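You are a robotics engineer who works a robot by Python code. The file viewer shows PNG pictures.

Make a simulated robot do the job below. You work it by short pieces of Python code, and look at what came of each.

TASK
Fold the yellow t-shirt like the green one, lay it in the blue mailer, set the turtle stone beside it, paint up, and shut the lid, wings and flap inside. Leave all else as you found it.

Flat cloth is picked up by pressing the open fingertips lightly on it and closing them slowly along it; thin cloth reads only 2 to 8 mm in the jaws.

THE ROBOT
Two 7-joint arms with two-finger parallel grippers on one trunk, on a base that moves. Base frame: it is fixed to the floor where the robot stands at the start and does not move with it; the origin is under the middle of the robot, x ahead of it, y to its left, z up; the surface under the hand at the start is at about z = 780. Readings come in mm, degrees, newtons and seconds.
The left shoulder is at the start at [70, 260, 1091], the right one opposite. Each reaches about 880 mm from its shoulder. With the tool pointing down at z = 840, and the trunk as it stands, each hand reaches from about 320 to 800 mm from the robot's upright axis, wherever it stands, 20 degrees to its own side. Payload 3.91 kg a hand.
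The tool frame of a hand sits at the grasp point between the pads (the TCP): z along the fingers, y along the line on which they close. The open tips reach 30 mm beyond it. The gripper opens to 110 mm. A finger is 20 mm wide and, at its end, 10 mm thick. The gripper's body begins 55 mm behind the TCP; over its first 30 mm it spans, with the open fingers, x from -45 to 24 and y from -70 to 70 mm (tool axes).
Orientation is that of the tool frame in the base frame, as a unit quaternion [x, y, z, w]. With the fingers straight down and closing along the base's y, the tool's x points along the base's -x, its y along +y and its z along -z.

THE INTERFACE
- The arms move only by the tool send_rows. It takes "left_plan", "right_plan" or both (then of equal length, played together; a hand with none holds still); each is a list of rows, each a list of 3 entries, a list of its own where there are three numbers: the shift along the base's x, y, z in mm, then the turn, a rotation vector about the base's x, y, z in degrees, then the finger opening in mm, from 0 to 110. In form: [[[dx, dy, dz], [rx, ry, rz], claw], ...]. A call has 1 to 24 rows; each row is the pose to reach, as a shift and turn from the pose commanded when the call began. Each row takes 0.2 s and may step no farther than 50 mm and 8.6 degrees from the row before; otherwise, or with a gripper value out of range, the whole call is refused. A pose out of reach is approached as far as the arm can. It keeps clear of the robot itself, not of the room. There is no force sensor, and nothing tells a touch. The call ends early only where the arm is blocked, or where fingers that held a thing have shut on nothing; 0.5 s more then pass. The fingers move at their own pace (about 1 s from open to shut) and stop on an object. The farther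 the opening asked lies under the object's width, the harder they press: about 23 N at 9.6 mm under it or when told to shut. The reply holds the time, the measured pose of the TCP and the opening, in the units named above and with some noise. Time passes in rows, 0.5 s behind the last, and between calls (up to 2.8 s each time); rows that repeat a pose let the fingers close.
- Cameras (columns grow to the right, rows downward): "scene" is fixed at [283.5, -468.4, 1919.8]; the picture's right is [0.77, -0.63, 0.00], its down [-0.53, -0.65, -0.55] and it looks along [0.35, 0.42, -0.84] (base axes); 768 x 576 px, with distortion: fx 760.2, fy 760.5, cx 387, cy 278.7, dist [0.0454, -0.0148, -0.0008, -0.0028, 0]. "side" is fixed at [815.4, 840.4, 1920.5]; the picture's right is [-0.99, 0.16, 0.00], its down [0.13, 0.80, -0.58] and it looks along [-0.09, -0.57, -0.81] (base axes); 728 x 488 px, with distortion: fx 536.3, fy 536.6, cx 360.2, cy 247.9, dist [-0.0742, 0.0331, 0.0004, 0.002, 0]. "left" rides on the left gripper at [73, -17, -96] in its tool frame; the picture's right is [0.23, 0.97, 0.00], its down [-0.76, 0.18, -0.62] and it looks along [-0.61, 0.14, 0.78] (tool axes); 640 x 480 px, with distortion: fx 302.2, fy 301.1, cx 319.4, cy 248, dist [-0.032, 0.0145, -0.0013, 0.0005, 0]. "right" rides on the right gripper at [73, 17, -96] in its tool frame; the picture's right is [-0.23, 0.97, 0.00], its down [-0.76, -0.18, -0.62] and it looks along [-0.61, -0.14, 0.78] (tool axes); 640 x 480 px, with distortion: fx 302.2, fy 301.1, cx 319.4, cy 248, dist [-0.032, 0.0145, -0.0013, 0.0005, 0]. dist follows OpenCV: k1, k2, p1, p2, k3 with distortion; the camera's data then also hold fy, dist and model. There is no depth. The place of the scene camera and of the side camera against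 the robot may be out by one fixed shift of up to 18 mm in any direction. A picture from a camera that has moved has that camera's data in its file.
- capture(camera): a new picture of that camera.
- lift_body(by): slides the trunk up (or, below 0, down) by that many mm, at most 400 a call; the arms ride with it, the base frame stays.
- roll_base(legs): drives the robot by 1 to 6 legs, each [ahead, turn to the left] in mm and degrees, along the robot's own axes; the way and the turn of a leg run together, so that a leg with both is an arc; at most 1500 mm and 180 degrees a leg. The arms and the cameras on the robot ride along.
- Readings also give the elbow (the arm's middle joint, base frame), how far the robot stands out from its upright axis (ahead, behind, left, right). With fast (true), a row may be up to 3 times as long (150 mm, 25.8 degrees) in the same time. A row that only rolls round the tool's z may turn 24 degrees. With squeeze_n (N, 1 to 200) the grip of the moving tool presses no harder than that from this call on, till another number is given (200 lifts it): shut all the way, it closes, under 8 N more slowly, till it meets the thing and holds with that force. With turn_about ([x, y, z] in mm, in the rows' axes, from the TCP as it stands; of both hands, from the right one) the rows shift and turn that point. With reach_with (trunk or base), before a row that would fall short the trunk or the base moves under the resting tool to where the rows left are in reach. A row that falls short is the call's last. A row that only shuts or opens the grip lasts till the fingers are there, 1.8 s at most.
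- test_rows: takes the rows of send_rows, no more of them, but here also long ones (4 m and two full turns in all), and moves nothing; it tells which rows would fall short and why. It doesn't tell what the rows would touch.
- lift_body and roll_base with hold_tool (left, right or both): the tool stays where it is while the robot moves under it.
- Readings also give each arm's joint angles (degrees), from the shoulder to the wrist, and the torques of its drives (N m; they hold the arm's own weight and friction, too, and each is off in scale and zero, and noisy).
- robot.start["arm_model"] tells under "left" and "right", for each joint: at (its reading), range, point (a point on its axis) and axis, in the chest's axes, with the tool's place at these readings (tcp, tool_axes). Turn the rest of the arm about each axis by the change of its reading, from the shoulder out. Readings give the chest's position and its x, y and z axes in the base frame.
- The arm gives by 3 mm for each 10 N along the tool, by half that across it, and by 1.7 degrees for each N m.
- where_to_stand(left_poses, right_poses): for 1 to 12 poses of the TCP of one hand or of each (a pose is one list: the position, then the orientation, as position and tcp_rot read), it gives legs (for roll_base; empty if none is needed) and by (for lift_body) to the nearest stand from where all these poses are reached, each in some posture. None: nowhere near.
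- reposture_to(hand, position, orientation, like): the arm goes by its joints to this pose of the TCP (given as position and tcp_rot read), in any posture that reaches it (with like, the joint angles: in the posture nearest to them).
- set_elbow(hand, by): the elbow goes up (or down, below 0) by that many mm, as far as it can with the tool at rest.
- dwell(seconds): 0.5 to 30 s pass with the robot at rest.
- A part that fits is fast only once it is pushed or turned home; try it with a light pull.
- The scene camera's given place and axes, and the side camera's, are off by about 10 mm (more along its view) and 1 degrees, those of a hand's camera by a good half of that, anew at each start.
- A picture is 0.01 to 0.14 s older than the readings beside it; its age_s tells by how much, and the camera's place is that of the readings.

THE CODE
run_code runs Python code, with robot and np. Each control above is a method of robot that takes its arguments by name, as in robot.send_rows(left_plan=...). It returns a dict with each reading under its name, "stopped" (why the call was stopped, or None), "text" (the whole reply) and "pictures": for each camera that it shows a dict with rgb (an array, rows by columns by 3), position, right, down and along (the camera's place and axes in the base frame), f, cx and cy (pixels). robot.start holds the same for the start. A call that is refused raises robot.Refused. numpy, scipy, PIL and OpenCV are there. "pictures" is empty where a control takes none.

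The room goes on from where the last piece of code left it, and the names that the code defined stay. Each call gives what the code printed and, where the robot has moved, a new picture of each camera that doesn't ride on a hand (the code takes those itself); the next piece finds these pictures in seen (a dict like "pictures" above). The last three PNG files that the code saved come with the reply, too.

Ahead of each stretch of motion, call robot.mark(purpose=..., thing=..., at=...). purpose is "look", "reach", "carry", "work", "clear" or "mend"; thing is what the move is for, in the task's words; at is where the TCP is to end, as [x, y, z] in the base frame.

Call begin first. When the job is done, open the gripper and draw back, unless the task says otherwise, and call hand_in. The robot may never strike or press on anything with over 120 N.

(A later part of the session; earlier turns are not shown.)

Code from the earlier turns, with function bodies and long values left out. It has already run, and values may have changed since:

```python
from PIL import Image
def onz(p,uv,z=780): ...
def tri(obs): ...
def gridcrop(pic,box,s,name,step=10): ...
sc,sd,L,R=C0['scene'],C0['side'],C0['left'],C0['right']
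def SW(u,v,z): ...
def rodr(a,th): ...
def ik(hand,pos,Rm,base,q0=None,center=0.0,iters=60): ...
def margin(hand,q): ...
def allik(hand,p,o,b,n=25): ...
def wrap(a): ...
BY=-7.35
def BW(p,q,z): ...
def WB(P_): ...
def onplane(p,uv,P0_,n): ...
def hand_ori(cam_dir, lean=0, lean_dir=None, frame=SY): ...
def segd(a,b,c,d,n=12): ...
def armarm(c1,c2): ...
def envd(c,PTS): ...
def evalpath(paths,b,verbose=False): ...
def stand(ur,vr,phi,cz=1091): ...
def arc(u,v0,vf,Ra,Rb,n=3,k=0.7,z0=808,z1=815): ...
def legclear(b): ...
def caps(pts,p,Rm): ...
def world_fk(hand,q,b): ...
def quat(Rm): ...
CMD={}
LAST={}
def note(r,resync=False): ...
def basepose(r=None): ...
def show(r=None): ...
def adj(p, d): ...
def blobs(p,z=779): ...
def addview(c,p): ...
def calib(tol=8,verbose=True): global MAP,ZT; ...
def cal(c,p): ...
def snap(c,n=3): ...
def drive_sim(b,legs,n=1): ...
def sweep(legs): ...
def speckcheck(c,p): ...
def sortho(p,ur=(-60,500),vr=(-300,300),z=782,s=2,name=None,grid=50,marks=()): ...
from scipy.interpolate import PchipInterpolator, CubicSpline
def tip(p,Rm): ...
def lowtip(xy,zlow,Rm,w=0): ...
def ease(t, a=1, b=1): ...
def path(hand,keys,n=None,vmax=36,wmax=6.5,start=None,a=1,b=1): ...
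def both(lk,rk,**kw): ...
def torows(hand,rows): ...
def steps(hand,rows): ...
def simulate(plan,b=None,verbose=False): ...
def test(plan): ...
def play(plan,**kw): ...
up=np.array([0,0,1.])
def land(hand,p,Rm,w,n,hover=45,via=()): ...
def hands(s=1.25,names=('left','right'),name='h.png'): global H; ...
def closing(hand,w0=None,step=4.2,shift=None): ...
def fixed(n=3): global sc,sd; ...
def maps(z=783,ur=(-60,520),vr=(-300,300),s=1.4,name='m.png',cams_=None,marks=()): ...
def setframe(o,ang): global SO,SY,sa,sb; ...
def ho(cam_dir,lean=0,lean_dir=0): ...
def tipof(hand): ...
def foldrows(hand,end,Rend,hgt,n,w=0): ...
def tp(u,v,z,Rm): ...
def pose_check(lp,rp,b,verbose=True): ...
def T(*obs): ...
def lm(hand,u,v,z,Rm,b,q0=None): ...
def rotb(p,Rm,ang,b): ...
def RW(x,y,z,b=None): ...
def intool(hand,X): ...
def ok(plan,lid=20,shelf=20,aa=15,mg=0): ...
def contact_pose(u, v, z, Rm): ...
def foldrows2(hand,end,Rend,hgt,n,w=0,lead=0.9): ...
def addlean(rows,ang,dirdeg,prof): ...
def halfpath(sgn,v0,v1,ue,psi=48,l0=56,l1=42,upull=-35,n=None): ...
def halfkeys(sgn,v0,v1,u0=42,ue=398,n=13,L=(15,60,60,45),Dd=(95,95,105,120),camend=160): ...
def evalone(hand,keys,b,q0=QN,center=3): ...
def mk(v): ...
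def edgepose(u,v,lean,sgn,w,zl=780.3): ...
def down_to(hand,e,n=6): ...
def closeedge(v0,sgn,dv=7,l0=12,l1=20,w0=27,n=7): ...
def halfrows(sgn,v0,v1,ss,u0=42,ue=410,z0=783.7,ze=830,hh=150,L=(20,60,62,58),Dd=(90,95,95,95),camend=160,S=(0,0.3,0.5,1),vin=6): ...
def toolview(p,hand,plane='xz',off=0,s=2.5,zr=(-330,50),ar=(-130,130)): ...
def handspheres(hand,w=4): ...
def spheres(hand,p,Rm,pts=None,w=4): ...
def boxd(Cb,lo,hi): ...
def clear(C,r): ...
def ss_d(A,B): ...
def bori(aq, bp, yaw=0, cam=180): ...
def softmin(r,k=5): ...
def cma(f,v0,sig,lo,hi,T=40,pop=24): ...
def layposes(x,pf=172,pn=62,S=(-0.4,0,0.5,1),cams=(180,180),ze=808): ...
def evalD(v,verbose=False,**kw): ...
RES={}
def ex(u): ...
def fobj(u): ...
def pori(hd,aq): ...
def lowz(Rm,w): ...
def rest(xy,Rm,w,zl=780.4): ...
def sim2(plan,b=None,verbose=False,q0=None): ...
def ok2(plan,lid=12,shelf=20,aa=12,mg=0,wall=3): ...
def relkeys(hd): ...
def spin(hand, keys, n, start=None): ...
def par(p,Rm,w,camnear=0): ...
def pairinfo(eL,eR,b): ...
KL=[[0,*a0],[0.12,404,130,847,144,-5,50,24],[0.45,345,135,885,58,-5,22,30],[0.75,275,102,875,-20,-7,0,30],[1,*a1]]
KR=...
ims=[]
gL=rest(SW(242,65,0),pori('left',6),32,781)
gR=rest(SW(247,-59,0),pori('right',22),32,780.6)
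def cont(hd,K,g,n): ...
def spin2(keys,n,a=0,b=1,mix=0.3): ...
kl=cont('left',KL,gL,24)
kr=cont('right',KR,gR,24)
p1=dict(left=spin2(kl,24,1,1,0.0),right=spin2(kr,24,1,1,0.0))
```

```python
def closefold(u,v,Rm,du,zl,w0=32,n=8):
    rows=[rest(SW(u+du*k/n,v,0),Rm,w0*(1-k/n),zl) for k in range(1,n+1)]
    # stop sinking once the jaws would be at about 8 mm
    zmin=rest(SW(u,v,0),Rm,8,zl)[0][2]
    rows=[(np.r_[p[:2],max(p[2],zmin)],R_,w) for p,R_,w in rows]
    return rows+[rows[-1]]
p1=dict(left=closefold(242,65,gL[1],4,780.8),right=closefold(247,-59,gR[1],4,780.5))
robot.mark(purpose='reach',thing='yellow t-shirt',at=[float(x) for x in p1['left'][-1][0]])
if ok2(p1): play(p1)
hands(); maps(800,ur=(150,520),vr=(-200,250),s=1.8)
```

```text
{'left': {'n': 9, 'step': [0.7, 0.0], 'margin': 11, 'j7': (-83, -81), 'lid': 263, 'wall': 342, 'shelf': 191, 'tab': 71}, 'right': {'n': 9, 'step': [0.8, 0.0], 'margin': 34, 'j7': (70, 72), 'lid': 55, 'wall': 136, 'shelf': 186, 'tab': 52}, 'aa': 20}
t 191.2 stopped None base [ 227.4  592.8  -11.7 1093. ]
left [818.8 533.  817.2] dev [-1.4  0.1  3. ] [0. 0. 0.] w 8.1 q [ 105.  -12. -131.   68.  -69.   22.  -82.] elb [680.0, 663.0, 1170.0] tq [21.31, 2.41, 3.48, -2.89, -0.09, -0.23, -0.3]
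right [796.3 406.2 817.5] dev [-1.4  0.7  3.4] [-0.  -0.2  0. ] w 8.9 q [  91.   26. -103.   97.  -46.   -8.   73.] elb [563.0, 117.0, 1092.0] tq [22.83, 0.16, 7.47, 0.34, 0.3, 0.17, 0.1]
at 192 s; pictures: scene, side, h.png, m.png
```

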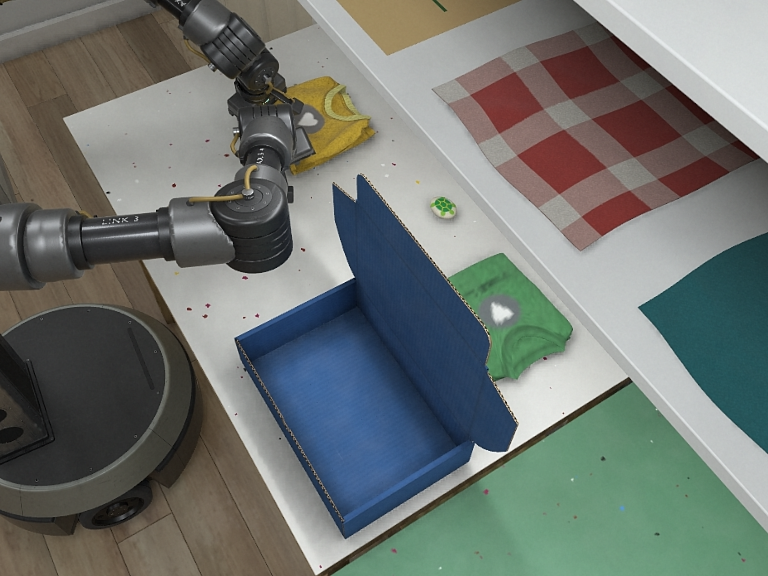

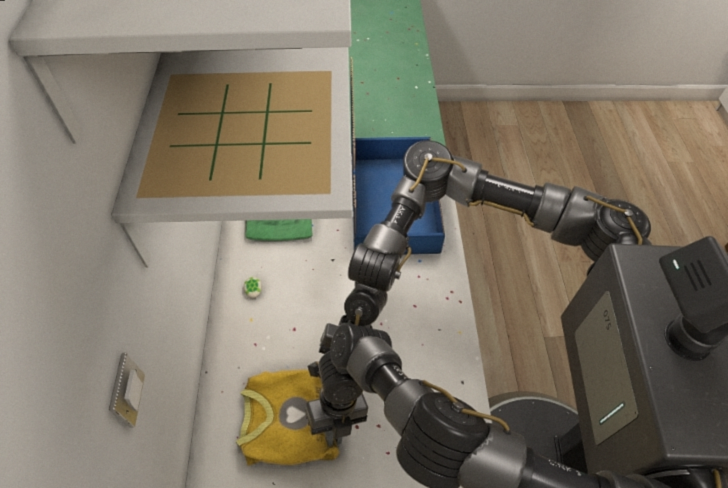

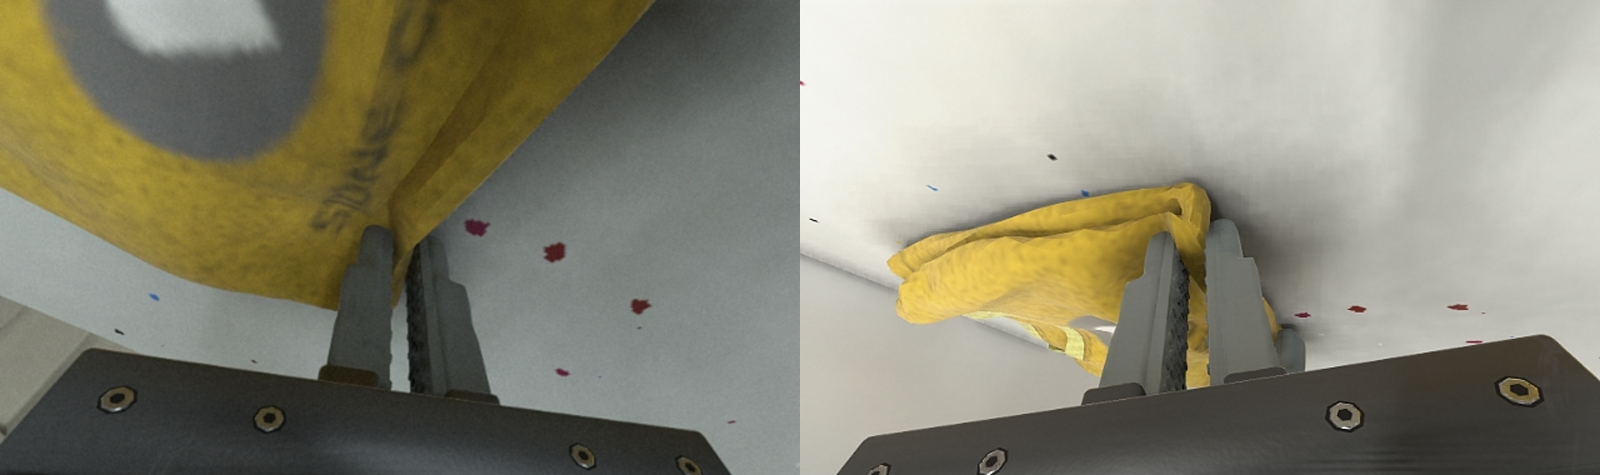

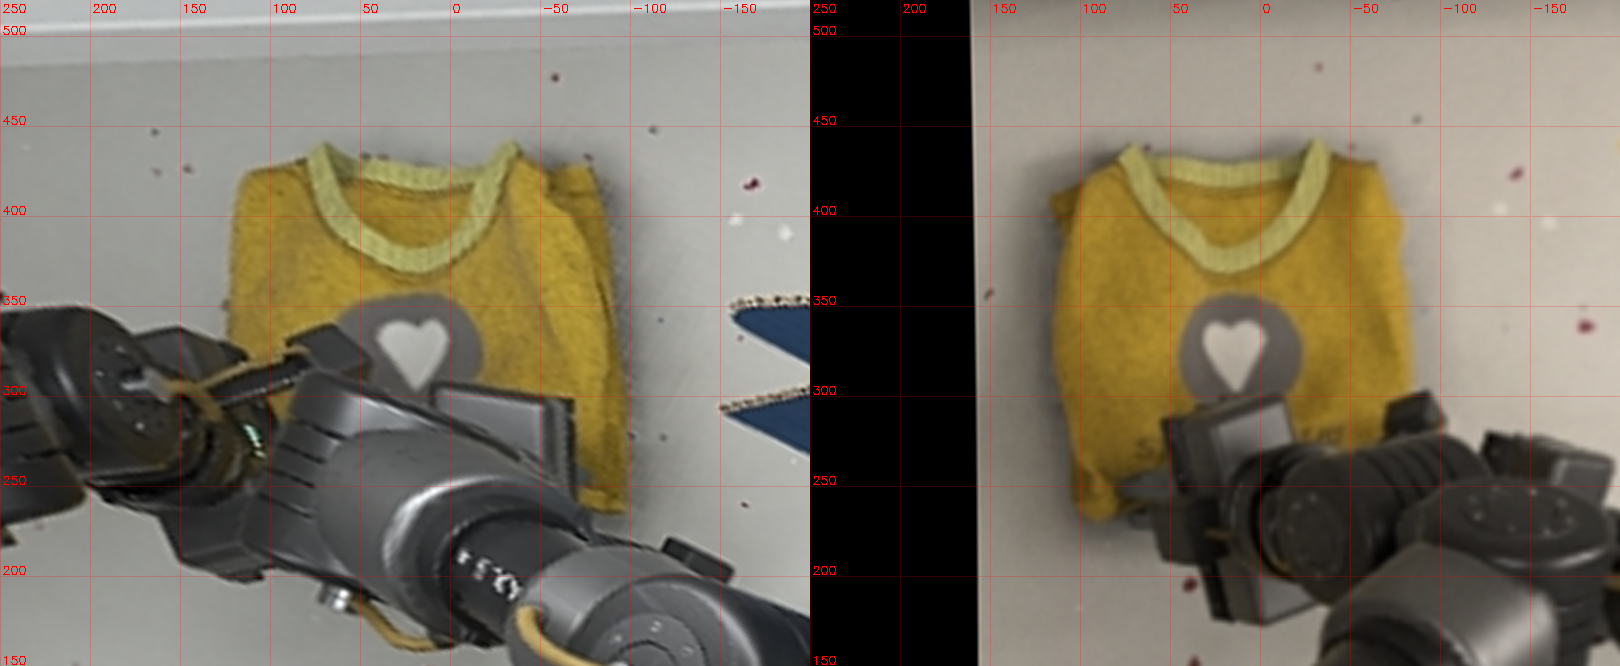

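```python
b0_=basepose()
def mk(u):
    # L1,T1,L2,T2,cz,aqL0,aqL1,aqR0,aqR1,dbp,dyaw
    e=drive_sim(b0_,[(u[0],u[1]),(u[2],u[3])])[-1]
    return np.r_[e[:3],u[4],u[5],15+u[9],15+u[10],u[6],15+u[9],15+u[10],u[7],25+u[9],-15,u[8],25,-15]
for L1m,T2m in((0,0),(200,0),(200,30),(0,60)):
    lo=[-L1m,-125,50,-1e-3,1090,0,-5,0,0,0,0]; hi=[1e-3,-40,380,T2m+1e-3,1300,55,30,55,30,6,8]
    bs=cma(lambda u:softmin(evalD(mk(u),pf=170,pn=46,ze=814)),[-L1m*.7,-58-T2m*.8,160+L1m*.5,T2m*.8,1200,20,-2,50,15,2,3],[30,6,30,6,30,5,3,5,4,2,3],lo,hi,T=14,pop=18)
    print(L1m,T2m,round(bs[0],1),bs[1].round(0),mk(bs[1])[:4].round(0),evalD(mk(bs[1]),pf=170,pn=46,ze=814).min().round(1)); RES[(L1m,T2m)]=bs
```

```text
0 0 15.2 [   0.  -64.   52.    0. 1260.   25.   -5.   55.   11.    4.    8.] [ 240.  542.  -76. 1260.] 20.3
200 0 15.0 [-166.  -58.  210.   -0. 1185.   27.   -5.   49.   14.    2.    8.] [ 180.  500.  -70. 1185.] 20.0
200 30 15.8 [-125.  -84.  195.   27. 1243.   23.   -5.   55.   17.    2.    8.] [ 187.  494.  -69. 1243.] 19.7
0 60 15.4 [   0. -120.   66.   60. 1227.   26.   -3.   55.   14.    3.    8.] [ 214.  531.  -72. 1227.] 20.1
at 192 s; pictures: none, as the robot has not moved
```

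```python
lo=[0,-75,95,-1e-3,1090,0,-5,0,0,0,0]; hi=[1e-3,-50,140,1e-3,1300,55,30,50,30,4,6]
bs=cma(lambda u:softmin(evalD(mk(u),pf=170,pn=46,ze=814)),[0,-66,100,0,1240,25,-3,48,12,2,4],[1e-4,4,10,1e-4,30,5,3,4,4,2,2],lo,hi,T=20,pop=18); RES['e']=bs
print(bs[0],bs[1].round(0),mk(bs[1])[:4].round(0)); print(evalD(mk(bs[1]),True,pf=170,pn=46,ze=814).min())
```

```text
12.153310463301718 [   0.  -59.   95.   -0. 1093.   27.   -4.   50.   15.    1.    4.] [ 259.  503.  -71. 1093.]
left [ 125.   -8. -134.   44.  -61.   32. -126.] 0.1 [ 59. 227.  87.] 304 [ 559.  199. 1289.]
left [ 115.   -3. -127.   49.  -60.   17. -126.] 0.0 [ 26. 128.  62.] 318 [ 602.  179. 1236.]
left [ 113.    2. -126.   64.  -69.   17. -125.] 0.0 [26. 67. 42.] 313 [ 633.  183. 1227.]
left [ 108.    3. -130.   73.  -72.   19. -122.] 0.0 [26. 39. 58.] 315 [ 646.  175. 1190.]
right [ 121.    5. -102.   85.  -69.  -22.  109.] 0.0 [190. 218. 247.] 274 [ 140.   39. 1280.]
right [ 111.    2. -107.   83.  -61.  -30.  108.] 0.0 [165. 121. 265.] 286 [ 168.   19. 1220.]
right [ 106.    1. -104.   89.  -65.  -22.  122.] 0.0 [165.  57. 273.] 279 [ 180.   15. 1191.]
right [  97.   -1. -103.   92.  -61.  -18.  130.] 0.0 [165.   8. 306.] 281 [ 191.    7. 1131.]
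aa [25. 30. 28. 25.]
20.016784467229296
at 192 s; pictures: none, as the robot has not moved
```

```python
def pk(c,phi,z,aL,aR,dbp=0,dyaw=0,sep=0):
    # packet pose: c = middle of the fold (world xy), phi = world heading fold->collar
    Rz=rodr([0,0,1],np.radians(phi-(BY-90))); n_=np.array([-np.sin(np.radians(phi)),np.cos(np.radians(phi))]); out={}
    for hd,off,R_ in(('left',54+sep/2,bori(aL,15+dbp,15+dyaw)),('right',-70-sep/2,bori(aR,25+dbp,-15))):
        R_=Rz@R_; out[hd]=(tip(np.r_[np.array(c)+off*n_,z],R_),R_,0.)
    return out
tL,tR=tipof('left'),tipof('right'); d=tL-tR; phi0=np.degrees(np.arctan2(d[1],d[0]))-90; c0=(tL*70+tR*54)/124; print(c0,phi0,np.linalg.norm(d),tL,tR)
def sweep2(Q,legs,b=None,n=8):
    b=b or basepose(); m=np.full(3,1e9)
    for bb_ in [b]+drive_sim(b,legs,n):
        for hd in Q:
            p,A,pts=world_fk(hd,Q[hd],bb_); m=np.minimum(m,clear(*spheres(hd,p,A,pts)))
    return m
def evalcarry(u,verbose=False):
    b=basepose(); P_=pk(RW(u[0],u[1],0)[:2],b[2]+u[2],1068,u[3],u[4]); Q={}; res=[]; S=[]
    for hd in P_:
        q,e,pts=ik(hd,P_[hd][0],P_[hd][1],b,np.array(LAST[hd+'_joint angles']),center=4,iters=50); Q[hd]=q; S.append(spheres(hd,P_[hd][0],P_[hd][1],pts))
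        res.append(2*(min(margin(hd,q),q[3]-15,165-abs(wrap(q[6]))) if e<1.5 else -e)+8)
        if verbose: print(hd,q.round(0),round(e,1),pts[3].round(0),pts[4].round(0))
    m=sweep2(Q,[(0,-59),(95,0)],n=5); aa=ss_d(*S)
    if verbose: print(m.round(0),aa)
    return np.r_[res,m[0]-10,m[2]-25,aa+5]
bs=cma(lambda u:softmin(evalcarry(u)),[520,0,0,35,55],[40,40,8,8,8],[400,-120,-28,10,20],[640,120,10,60,65],T=15,pop=15); print(bs); print(evalcarry(bs[1],True))
for u in([520,0,0,30,50],[560,0,0,40,55],[500,-40,-10,35,55]): print(u,evalcarry(u,True))
```

```text
[817.6 486.6 786.9] -6.8909372109743 124.15120076556278 [824.  540.3 785.4] [809.2 417.  788.9]
(np.float64(33.15764251457435), array([530.7, 111.9,  10. ,  27.1,  65. ]))
left [ 148.    4. -125.  110.  -70.   25.  -61.] 0.0 [ 560.  791. 1405.] [ 613.  586. 1305.]
right [117.  17. -96. 127. -56. -43.  96.] 0.0 [ 550.  176. 1260.] [ 562.  407. 1220.]
[104. 198.  73.] 35.93246952529005
[36.1 41.8 93.7 47.8 40.9]
left [ 147.   -7. -118.  103.  -69.   24.  -61.] 0.0 [ 544.  718. 1397.] [ 569.  508. 1298.]
right [128.  30. -98. 135. -61. -22. 112.] 0.0 [ 478.  111. 1302.] [ 517.  339. 1261.]
[132. 204. 105.] 26.519786727988645
[520, 0, 0, 30, 50] [ 38.   26.4 121.5  79.8  31.5]
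left [ 145.   -8. -120.  103.  -70.   12.  -58.] 0.0 [ 554.  707. 1387.] [ 580.  502. 1278.]
right [123.  31. -98. 130. -60. -28. 102.] 0.0 [ 493.  102. 1273.] [ 548.  329. 1248.]
[ 94. 202. 104.] 19.10789130268092
[560, 0, 0, 40, 55] [36.4 36.6 83.8 78.6 24.1]
left [ 147.   -8. -113.  108.  -68.   15.  -61.] 0.0 [ 539.  711. 1398.] [ 535.  503. 1291.]
right [ 163.    7. -146.  143.  -21.  -31.  127.] 11.1 [ 367.  271. 1448.] [ 474.  362. 1261.]
[149. 208. 123.] 26.519786727988574
[500, -40, -10, 35, 55] [ 38.  -14.3 138.7  98.1  31.5]
at 192 s; pictures: none, as the robot has not moved
```

```python
def pkrows(keys,n,a=1,b=1,mix=0.5):
    # keys: s,cx,cy,phi,z,aL,aR,dbp,dyaw,dz(right)
    K=np.array(keys,float); f=PchipInterpolator(K[:,0],K[:,1:]); t=np.arange(1,n+1)/n; s=(1-mix)*t+mix*ease(t,a,b); s[-1]=1; out={'left':[],'right':[]}
    for cx,cy,phi,z,aL,aR,dbp,dyaw,dz in f(s):
        P_=pk((cx,cy),phi,z,aL,aR,dbp,dyaw); out['left'].append(P_['left']); out['right'].append((P_['right'][0]+up*dz,)+P_['right'][1:])
    return out
cc=RW(545,30,0)
K0=[0,c0[0],c0[1],phi0+0.3,785.4,6,22,0,0,3.5]; K1=[1,cc[0],cc[1],-11.7,1078,30,52,0,0,0]
p1=pkrows([K0,[0.45,c0[0]+4,c0[1]+2,-8,925,18,37,0,0,0],K1],19)
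robot.mark(purpose='carry',thing='yellow t-shirt',at=[float(x) for x in p1['left'][-1][0]])
if ok2(p1): play(p1)
hands(); fixed()
```

```text
{'left': {'n': 19, 'step': [19.1, 1.6], 'margin': 11, 'j7': (-82, -66), 'lid': 264, 'wall': 343, 'shelf': 93, 'tab': 80}, 'right': {'n': 19, 'step': [18.9, 2.0], 'margin': 15, 'j7': (73, 108), 'lid': 60, 'wall': 156, 'shelf': 98, 'tab': 60}, 'aa': 19}
t 196.1 stopped None base [ 228.7  592.8  -11.7 1093.9]
left [ 761.8  560.6 1103.2] dev [-0.6  0.5  0.1] [-0.   0.1 -0.1] w 6.4 q [ 145.   -2. -119.  101.  -72.   22.  -68.] elb [565.0, 745.0, 1394.0] tq [16.63, 6.46, 3.49, -4.97, -0.73, -0.64, -0.25]
right [ 728.7  436.1 1094.8] dev [-0.7  0.8  0.1] [-0.2 -0.1 -0.1] w 7.5 q [123.  25. -93. 129. -66. -24. 109.] elb [510.0, 134.0, 1288.0] tq [21.02, -0.37, 7.94, -4.56, 0.26, -0.85, 0.1]
at 198 s; pictures: scene, side, h.png
```

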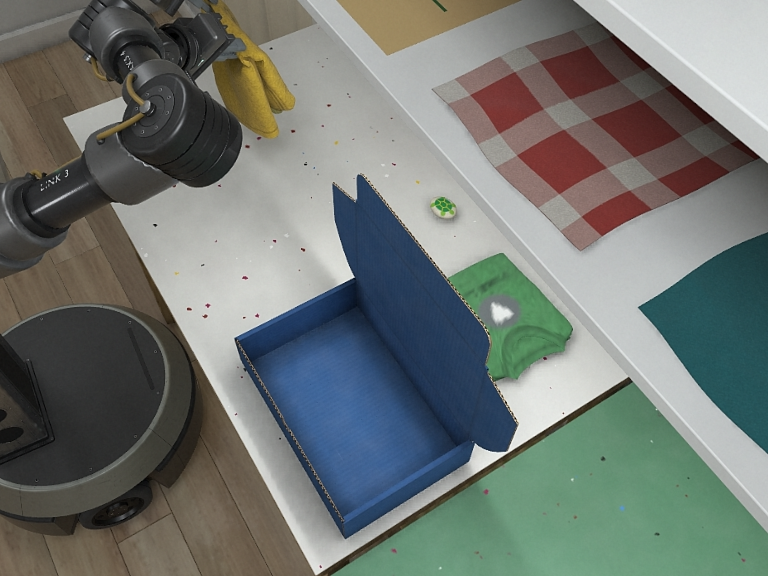

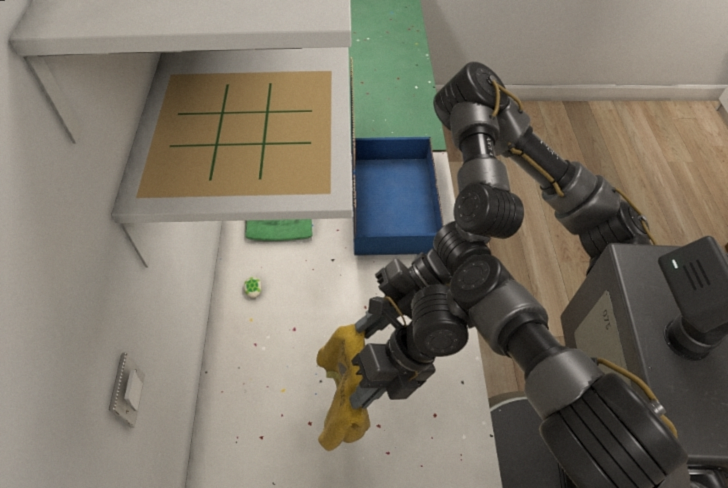

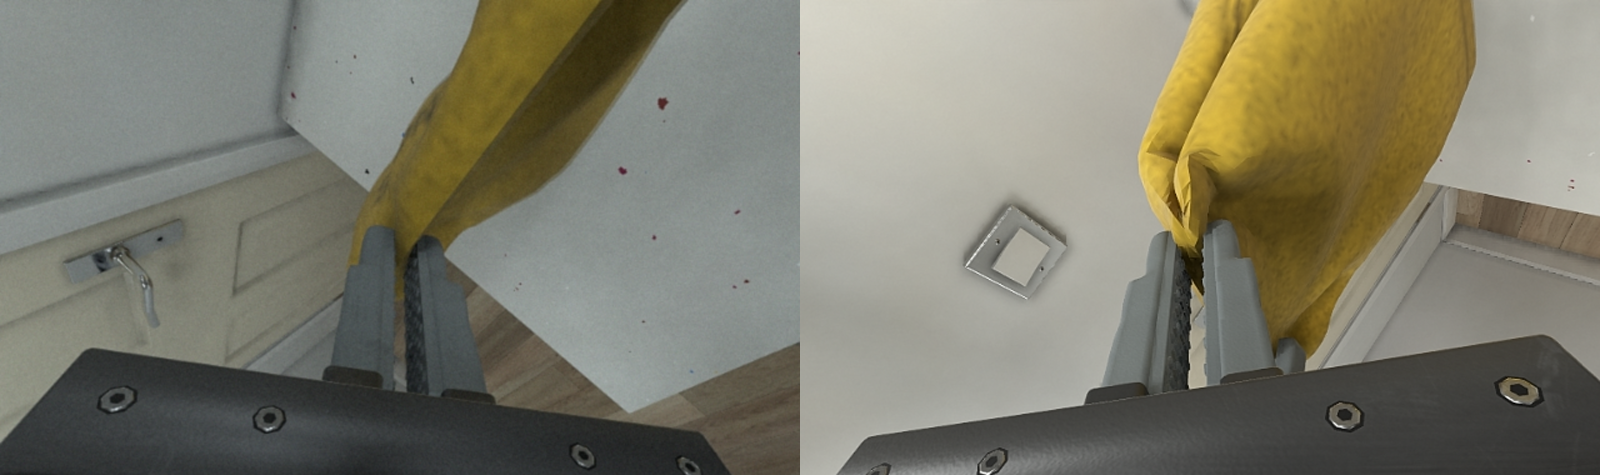

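```python
a=gridcrop(sc,(190,0,320,150),5,None); b_=gridcrop(sd,(295,310,405,460),5,None)
Image.fromarray(np.hstack([a,b_])).save('z.png')
Image.fromarray(np.hstack([H['left']['rgb'],H['right']['rgb']])).save('h.png')
```

```text
at 198 s; pictures: z.png, h.png
```

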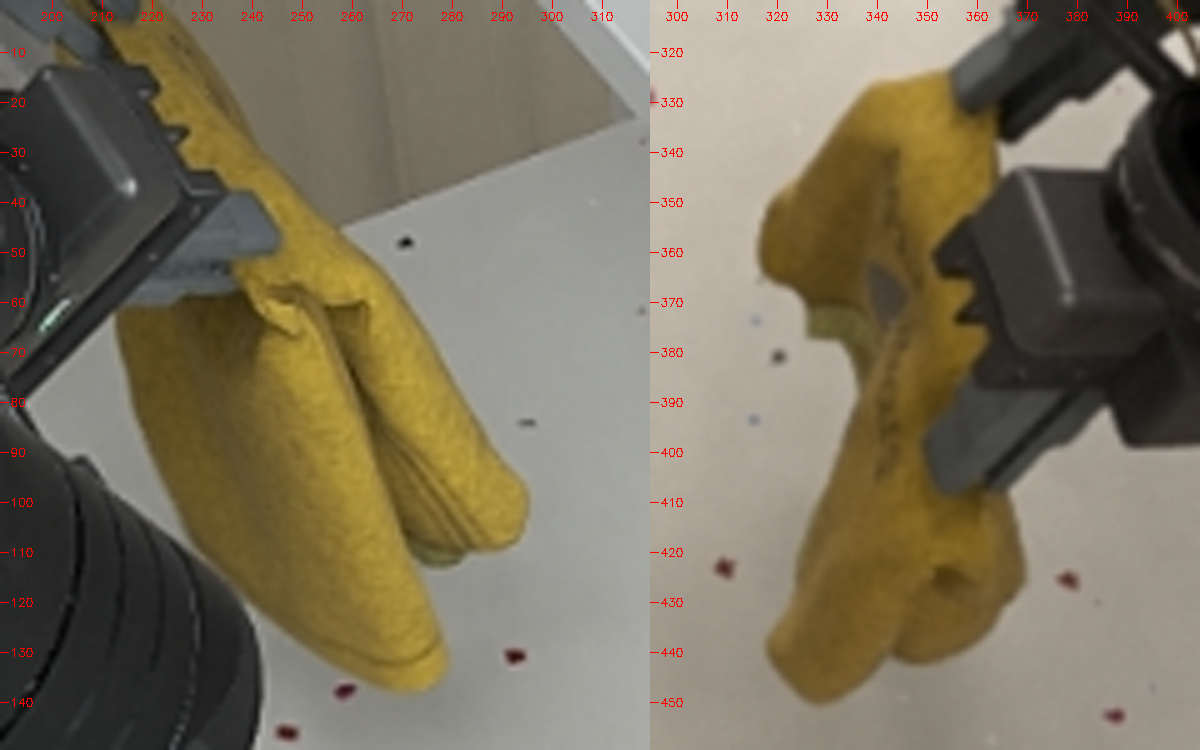

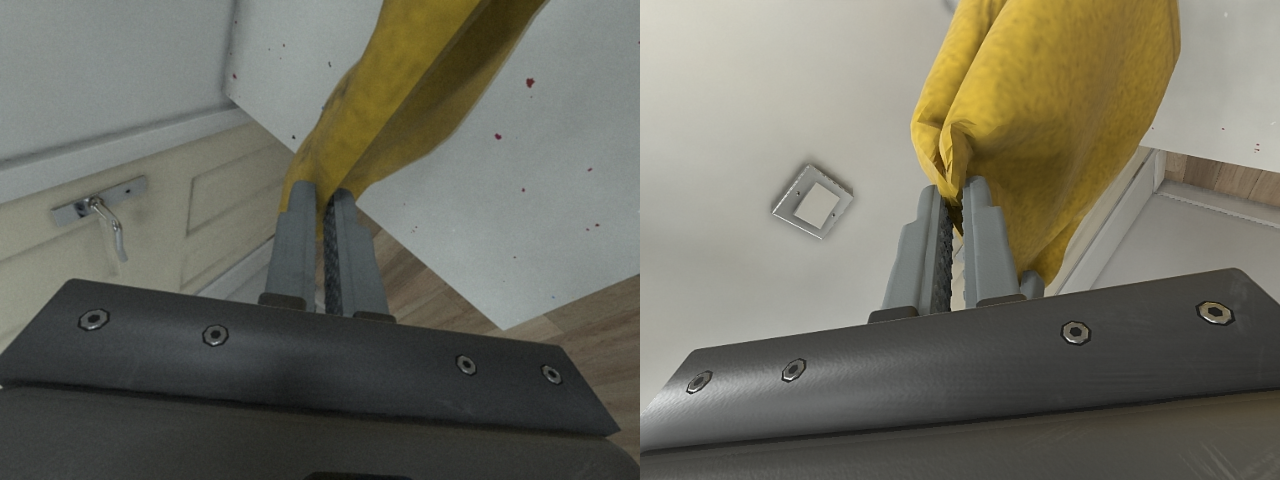

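```python
def RB(X):
    b=basepose(); return np.r_[(np.array(X)[:2]-b[:2])@rodr([0,0,1],np.radians(b[2]))[:2,:2],X[2]].round(0)
for nm,o in (('R shoulder',((sc,(291,107)),(sd,(318,364)))),('R collar',((sc,(277,112)),(sd,(327,376))))):
    X,e=tri(o); print(nm,RB(X),e)
for z in(870,880,890): print(z,'hem R',RB(onz(sc,(274,137),z)[0]))
print(RB(tipof('left')),RB(tipof('right')))
for z in(880,900,950): print(z,'left front',RB(onz(sd,(328,449),z)[0]),'left back',RB(onz(sd,(352,441),z)[0]),RB(onz(sd,(369,425),z)[0]))
```

```text
R shoulder [622. -42. 918.] [1.8 1.8]
R collar [602. -25. 900.] [3.9 3.9]
870 hem R [576. -52. 870.]
880 hem R [574. -61. 880.]
890 hem R [571. -71. 890.]
[ 544.   84. 1078.] [ 544.  -40. 1078.]
880 left front [594. 108. 880.] left back [550.  91. 880.] [520.  60. 880.]
900 left front [593. 113. 900.] left back [550.  97. 900.] [520.  66. 900.]
950 left front [590. 126. 950.] left back [549. 110. 950.] [520.  80. 950.]
at 198 s; pictures: none, as the robot has not moved
```

```python
Q={hd:np.array(LAST[hd+'_joint angles']) for hd in('left','right')}
legs=[[0,-59],[100,0]]
m=sweep2(Q,legs,n=14); print(m, drive_sim(basepose(),legs)[-1])
if m.min()>30:
    e=drive_sim(basepose(),legs)[-1]
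    robot.mark(purpose='carry',thing='yellow t-shirt',at=[float(x) for x in world_fk('left',Q['left'],e)[0]])
    r=robot.roll_base(legs=legs); note(r,True); show(); print(r['stopped'])
fixed(); hands()
```

```text
[109.9 211.2  78.5] [np.float64(261.78870763990204), np.float64(498.43296430044495), np.float64(-70.67737374664713), 1093.9]
t 201.4 stopped None base [ 261.1  501.3  -70.2 1094. ]
left [ 511.9   29.7 1104.4] dev [0. 0. 0.] [0. 0. 0.] w 6.0 q [ 145.   -2. -119.  101.  -72.   22.  -68.] elb [567.0, 291.0, 1394.0] tq [15.98, 6.07, 3.34, -4.96, -0.64, -0.69, -0.22]
right [ 388.5   -7.3 1096.5] dev [0. 0. 0.] [0. 0. 0.] w 7.2 q [123.  25. -93. 129. -66. -24. 109.] elb [18.0, 19.0, 1287.0] tq [20.48, 0.24, 7.74, -4.93, 0.32, -0.84, 0.12]
None
at 203 s; pictures: scene, side, h.png
```

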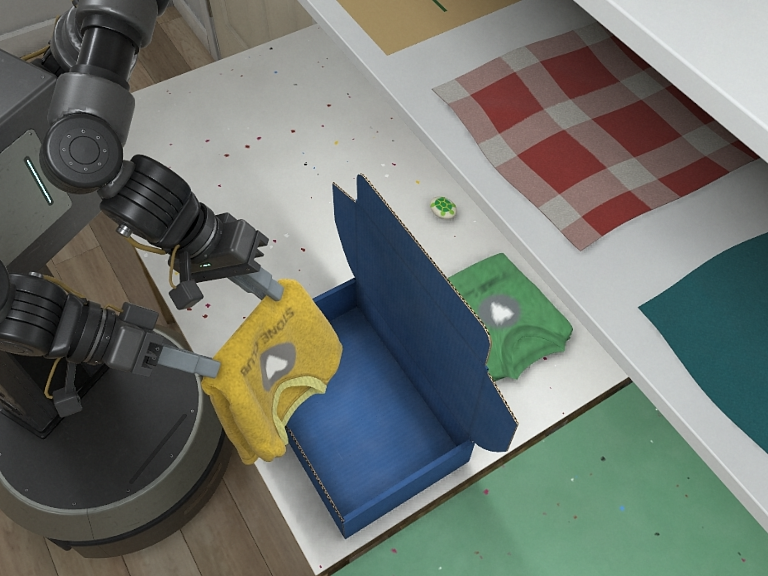

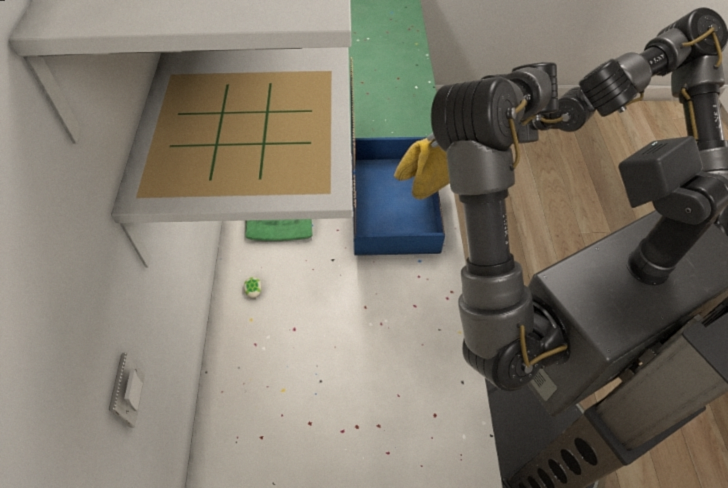

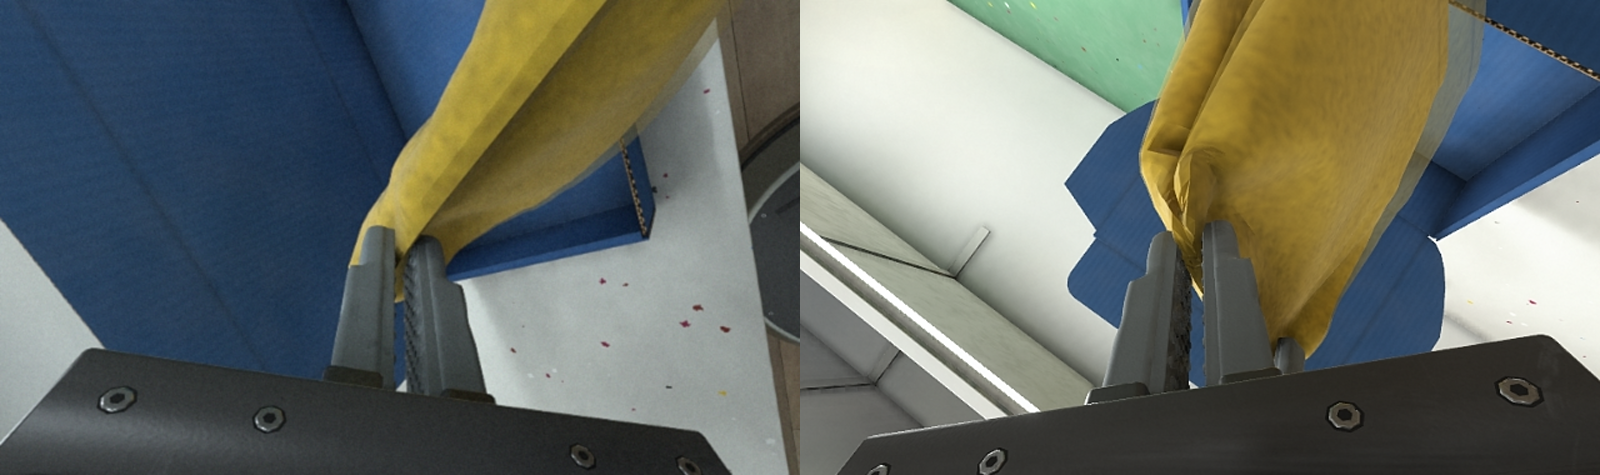

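```python
tL,tR=tipof('left'),tipof('right'); d=tL-tR; phi1=np.degrees(np.arctan2(d[1],d[0]))-90; c1=(tL*70+tR*54)/124; print(c1,phi1,WB(c1))
def bk(s,p,q,z,aL,aR,dbp=1,dyaw=4,dphi=0,dz=0): c=BW(p,q,0); return [s,c[0],c[1],BY-90+dphi,z,aL,aR,dbp,dyaw,dz]
KA=[[0,c1[0],c1[1],phi1,c1[2],30,52,0,0,0],bk(0.6,75,-30,1078,28,51,0.6,2.5,8),bk(1,119,-62,1064,27,50)]
p1=pkrows(KA,14,mix=0.7)
robot.mark(purpose='carry',thing='yellow t-shirt',at=[float(x) for x in pk(BW(119,48,0)[:2],BY-90,812,-3,15)['left'][0]])
if ok2(p1): play(p1)
fixed(1); H={c:snap(c,1) for c in('left','right')}; Image.fromarray(np.hstack([H['left']['rgb'],H['right']['rgb']])).save('h.png')
```

```text
[ 473.4    0.4 1079.5] -70.19853105269272 [  -2.6   51.9 1079.5]
{'left': {'n': 14, 'step': [19.3, 2.5], 'margin': 14, 'j7': (-122, -69), 'lid': 24, 'wall': 206, 'shelf': 12, 'tab': 304}, 'right': {'n': 14, 'step': [14.2, 2.8], 'margin': 16, 'j7': (109, 124), 'lid': 162, 'wall': 200, 'shelf': 236, 'tab': 277}, 'aa': 26}
NOT RUN
at 203 s; pictures: h.png
```

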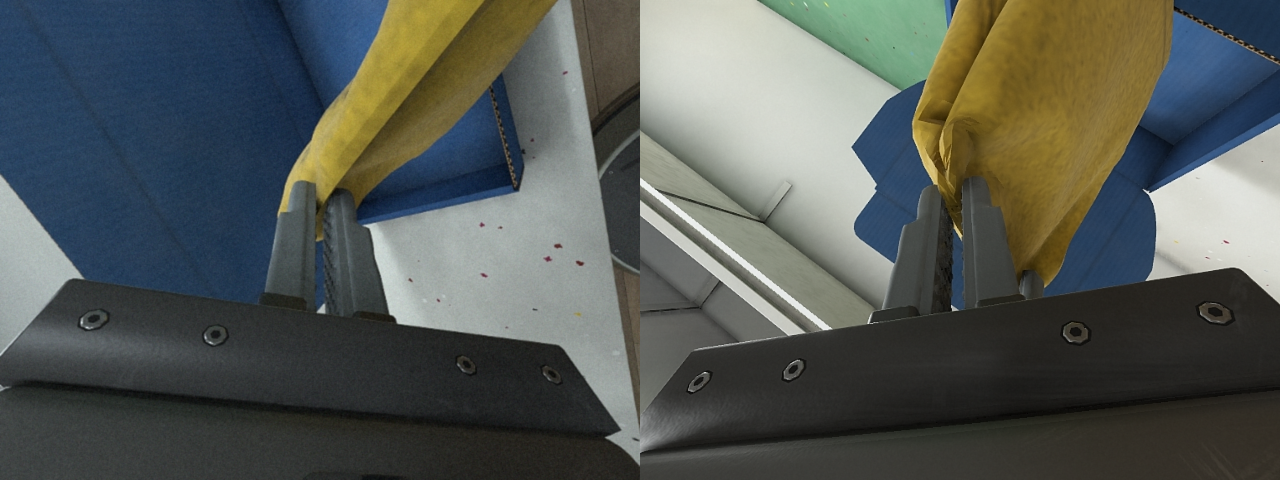

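```python
def fullpath(aLh=27,aLm=20,dbp=1,dyaw=4,qh=-62,aRh=50):
    KA=[[0,c1[0],c1[1],phi1,c1[2],30,52,0,0,0],bk(0.6,72,(52+qh)/2-25,1078,(30+aLh)/2-2,51,dbp*.6,dyaw*.6,8),bk(1,119,qh,1064,aLh,aRh,dbp,dyaw)]
    A=pkrows(KA,14,mix=0.7)
    KB=[bk(0,119,qh,1064,aLh,aRh,dbp,dyaw),bk(0.5,119,qh-18,1012,aLh,aRh,dbp,dyaw),bk(1,119,-130,984,aLm,aRh-2,dbp,dyaw)]
    B=pkrows(KB,9,mix=0.6)
    KC=[bk(0,119,-130,984,aLm,aRh-2,dbp,dyaw)]+[bk(s,119,-140+x,783+h,aLm+(-3-aLm)*s**0.7,aRh-2+(15-aRh+2)*s,dbp,dyaw) for s,h,x in((0.14,182,36),(0.3,160,68),(0.5,125,110),(0.72,80,150),(0.88,48,174),(1,29,186))]
    C=pkrows(KC,16,mix=0.5)
    return A,B,C
for kw in (dict(),dict(aLh=15,aLm=18),dict(aLh=8,aLm=18),dict(aLh=15,aLm=20,dbp=5,dyaw=6,qh=-70)):
    A,B,C=fullpath(**kw); pl={k:A[k]+B[k]+C[k] for k in A}; print(kw,sim2(pl))
A,B,C=fullpath(aLh=15,aLm=18); _=sim2({'left':(A['left']+B['left']+C['left'])[::2]},verbose=True)
```

```text
{} {'left': {'n': 39, 'step': [20.9, 2.6], 'margin': -2, 'j7': (-137, -69), 'lid': 22, 'wall': 36, 'shelf': 5, 'tab': 105}, 'right': {'n': 39, 'step': [20.4, 2.8], 'margin': 16, 'j7': (109, 130), 'lid': 162, 'wall': 7, 'shelf': 236, 'tab': 86}, 'aa': 14}
{'aLh': 15, 'aLm': 18} {'left': {'n': 39, 'step': [21.0, 2.8], 'margin': -10, 'j7': (-139, -69), 'lid': 22, 'wall': 36, 'shelf': 52, 'tab': 105}, 'right': {'n': 39, 'step': [20.4, 2.8], 'margin': 16, 'j7': (109, 130), 'lid': 162, 'wall': 7, 'shelf': 236, 'tab': 86}, 'aa': 12}
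{'aLh': 8, 'aLm': 18} {'left': {'n': 39, 'step': [21.0, 3.1], 'margin': -20, 'j7': (-153, -69), 'lid': 22, 'wall': 36, 'shelf': 52, 'tab': 105}, 'right': {'n': 39, 'step': [20.4, 2.8], 'margin': 16, 'j7': (109, 130), 'lid': 162, 'wall': 7, 'shelf': 236, 'tab': 86}, 'aa': -1}
{'aLh': 15, 'aLm': 20, 'dbp': 5, 'dyaw': 6, 'qh': -70} {'left': {'n': 39, 'step': [20.9, 2.5], 'margin': -3, 'j7': (-136, -69), 'lid': 29, 'wall': 37, 'shelf': 59, 'tab': 99}, 'right': {'n': 39, 'step': [20.4, 2.6], 'margin': 16, 'j7': (105, 127), 'lid': 162, 'wall': 3, 'shelf': 242, 'tab': 79}, 'aa': 19}
left [ 516.   23. 1105.] [ 145.   -3. -121.  100.  -69.   22.  -69.] 0.0 [159. 220. 109.] [ 564.  295. 1395.]
left [ 530.   -1. 1105.] [ 143.   -2. -123.   95.  -68.   23.  -78.] 0.0 [142. 224.  95.] [ 575.  286. 1387.]
left [ 550.  -33. 1105.] [ 140.   -1. -126.   86.  -66.   24.  -91.] 0.0 [119. 230.  80.] [ 585.  272. 1373.]
left [ 572.  -65. 1105.] [ 136.   -2. -128.   76.  -66.   28. -104.] 0.0 [ 92. 239.  71.] [ 589.  254. 1355.]
left [ 592.  -92. 1104.] [ 133.   -4. -132.   64.  -67.   32. -116.] 0.0 [ 67. 231.  72.] [ 584.  235. 1334.]
left [ 610. -112. 1099.] [ 129.   -6. -135.   54.  -67.   37. -126.] 0.0 [ 46. 219.  78.] [ 575.  216. 1312.]
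left [ 622. -124. 1093.] [ 126.   -8. -139.   45.  -68.   42. -133.] 0.1 [ 31. 211.  64.] [ 565.  202. 1293.]
left [ 626. -127. 1084.] [ 124.   -8. -139.   44.  -68.   41. -135.] 0.1 [ 24. 200.  63.] [ 566.  197. 1284.]
left [ 625. -134. 1058.] [ 122.   -8. -137.   44.  -68.   37. -134.] 0.1 [ 23. 176.  74.] [ 570.  189. 1269.]
left [ 623. -149. 1035.] [ 118.  -11. -139.   38.  -67.   38. -135.] 0.1 [ 23. 153.  87.] [ 560.  176. 1244.]
left [ 620. -173. 1018.] [ 112.  -15. -146.   25.  -65.   44. -137.] 1.4 [ 23. 138.  98.] [ 536.  160. 1204.]
left [ 617. -193. 1011.] [ 112.  -14. -146.   31.  -58.   42. -130.] 10.3 [ 23. 127. 104.] [ 545.  162. 1209.]
left [ 619. -179. 1001.] [ 112.  -14. -146.   31.  -61.   43. -132.] 9.9 [ 23. 121. 110.] [ 544.  161. 1207.]
left [ 622. -158.  985.] [ 109.  -15. -146.   26.  -68.   44. -140.] 3.2 [ 23. 107. 120.] [ 537.  156. 1189.]
left [ 625. -130.  964.] [ 111.  -11. -136.   37.  -73.   34. -140.] 0.1 [ 23.  88. 110.] [ 563.  162. 1204.]
left [ 629. -100.  937.] [ 111.   -4. -129.   51.  -74.   25. -134.] 0.0 [23. 65. 73.] [ 602.  170. 1213.]
left [633. -72. 905.] [ 111.   -1. -129.   62.  -73.   22. -129.] 0.0 [23. 44. 57.] [ 625.  175. 1211.]
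left [636. -50. 876.] [ 110.    1. -129.   68.  -71.   20. -125.] 0.0 [23. 37. 53.] [ 638.  177. 1203.]
left [637. -36. 854.] [ 108.    2. -130.   71.  -71.   18. -123.] 0.0 [23. 37. 56.] [ 645.  176. 1194.]
left [638. -28. 841.] [ 107.    2. -130.   71.  -71.   18. -123.] 0.0 [23. 37. 61.] [ 646.  175. 1187.]
[ 29.  41.  67.  98. 126. 129. 131. 129. 120. 109. 100. 101.  98.  96.  97.  92.  82.  77.  76.  75.]
at 203 s; pictures: none, as the robot has not moved
```

```python
def fullpath(aLh=18,aLm=33,dbp=3,dyaw=5,qh=-68,aRh=52,aRm=55,pc=119):
    KA=[[0,c1[0],c1[1],phi1,c1[2],30,52,0,0,0],bk(0.6,72,(52+qh)/2-25,1078,(30+aLh)/2-2,52,dbp*.6,dyaw*.6,8),bk(1,pc,qh,1064,aLh,aRh,dbp,dyaw)]
    A=pkrows(KA,14,mix=0.7)
    KB=[bk(0,pc,qh,1064,aLh,aRh,dbp,dyaw),bk(0.5,pc,qh-14,1012,(aLh+aLm)/2,(aRh+aRm)/2,dbp,dyaw),bk(1,pc,-130,984,aLm,aRm,dbp,dyaw)]
    B=pkrows(KB,9,mix=0.6)
    KC=[bk(0,pc,-130,984,aLm,aRm,dbp,dyaw)]+[bk(s,pc,-140+x,783+h,aLm+(-3-aLm)*s**0.8,aRm+(15-aRm)*s**1.3,dbp+(1-dbp)*s,dyaw) for s,h,x in((0.14,182,36),(0.3,160,68),(0.5,125,110),(0.72,80,150),(0.88,48,174),(1,29,186))]
    C=pkrows(KC,16,mix=0.5)
    return A,B,C
for kw in (dict(),dict(aLh=20,aLm=36,dbp=4),dict(aLh=20,aLm=31,dbp=5,dyaw=6,qh=-70,aRm=57)):
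    A,B,C=fullpath(**kw); pl={k:A[k]+B[k]+C[k] for k in A}; print(kw,sim2(pl))
A,B,C=fullpath(aLh=19,aLm=32,dbp=5,dyaw=6,qh=-70,aRm=57); print(test({k:A[k]+B[k] for k in A}))
```

```text
{} {'left': {'n': 39, 'step': [20.4, 2.7], 'margin': 12, 'j7': (-132, -69), 'lid': 22, 'wall': 36, 'shelf': 23, 'tab': 104}, 'right': {'n': 39, 'step': [20.1, 3.5], 'margin': 16, 'j7': (108, 131), 'lid': 162, 'wall': 7, 'shelf': 240, 'tab': 86}, 'aa': 26}
{'aLh': 20, 'aLm': 36, 'dbp': 4} {'left': {'n': 39, 'step': [20.3, 3.0], 'margin': 13, 'j7': (-129, -69), 'lid': 22, 'wall': 36, 'shelf': 15, 'tab': 104}, 'right': {'n': 39, 'step': [20.1, 3.5], 'margin': 16, 'j7': (107, 131), 'lid': 162, 'wall': 7, 'shelf': 241, 'tab': 86}, 'aa': 26}
{'aLh': 20, 'aLm': 31, 'dbp': 5, 'dyaw': 6, 'qh': -70, 'aRm': 57} {'left': {'n': 39, 'step': [20.5, 2.6], 'margin': 13, 'j7': (-128, -69), 'lid': 22, 'wall': 36, 'shelf': 33, 'tab': 104}, 'right': {'n': 39, 'step': [20.0, 3.6], 'margin': 16, 'j7': (105, 131), 'lid': 162, 'wall': 7, 'shelf': 243, 'tab': 86}, 'aa': 26}
every row is in reach
at 205 s; pictures: scene, side
```

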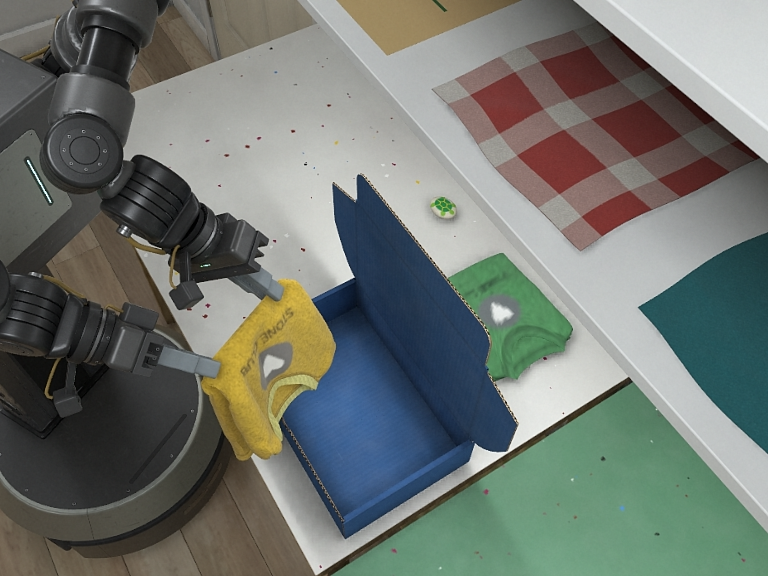

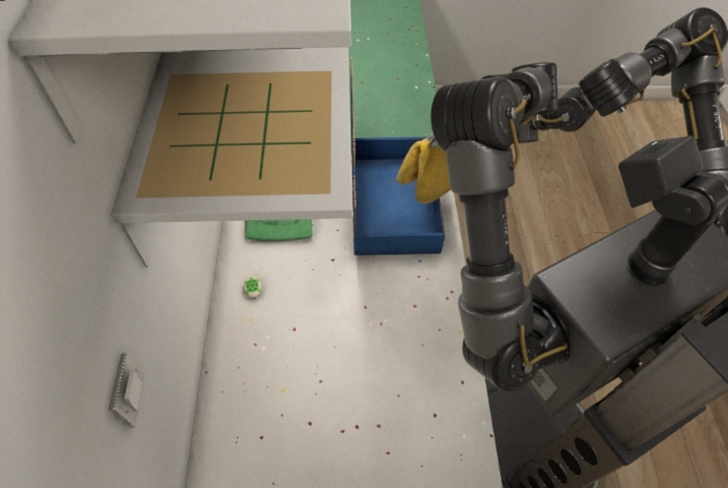

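```python
A,B,C=fullpath(aLh=17,aLm=31,dbp=5,dyaw=6,qh=-68,aRh=54,aRm=57)
if ok2(A,shelf=35): play(A)
fixed(1); H={c:snap(c,1) for c in('left','right')}; Image.fromarray(np.hstack([H['left']['rgb'],H['right']['rgb']])).save('h.png')
a=gridcrop(sc,(230,250,530,560),2.5,None,20); b_=gridcrop(sd,(330,110,485,265),5,None)
Image.fromarray(np.hstack([a,b_])).save('z.png')
```

```text
{'left': {'n': 14, 'step': [19.8, 2.5], 'margin': 10, 'j7': (-131, -69), 'lid': 33, 'wall': 207, 'shelf': 76, 'tab': 300}, 'right': {'n': 14, 'step': [14.2, 2.5], 'margin': 16, 'j7': (109, 121), 'lid': 162, 'wall': 190, 'shelf': 244, 'tab': 268}, 'aa': 26}
t 208.0 stopped None base [ 262.   498.6  -70.2 1094.3]
left [ 624.  -134.1 1089.9] dev [ 0.9 -2.6 -1.1] [ 0.1 -0.  -0. ] w 6.0 q [ 125.   -9. -138.   45.  -69.   36. -131.] elb [561.1, 196.0, 1288.0] tq [25.86, 4.82, 1.92, -5.75, 0.14, -0.69, -0.24]
right [ 497.8 -104.9 1077.5] dev [ 0.7 -2.6 -1.8] [ 0.   0.1 -0.1] w 6.9 q [ 119.    2. -102.   94.  -71.  -31.  118.] elb [170.0, 35.0, 1272.0] tq [26.01, 4.25, 8.75, -4.54, 0.24, -0.93, 0.12]
at 208 s; pictures: scene, side, h.png, z.png
```

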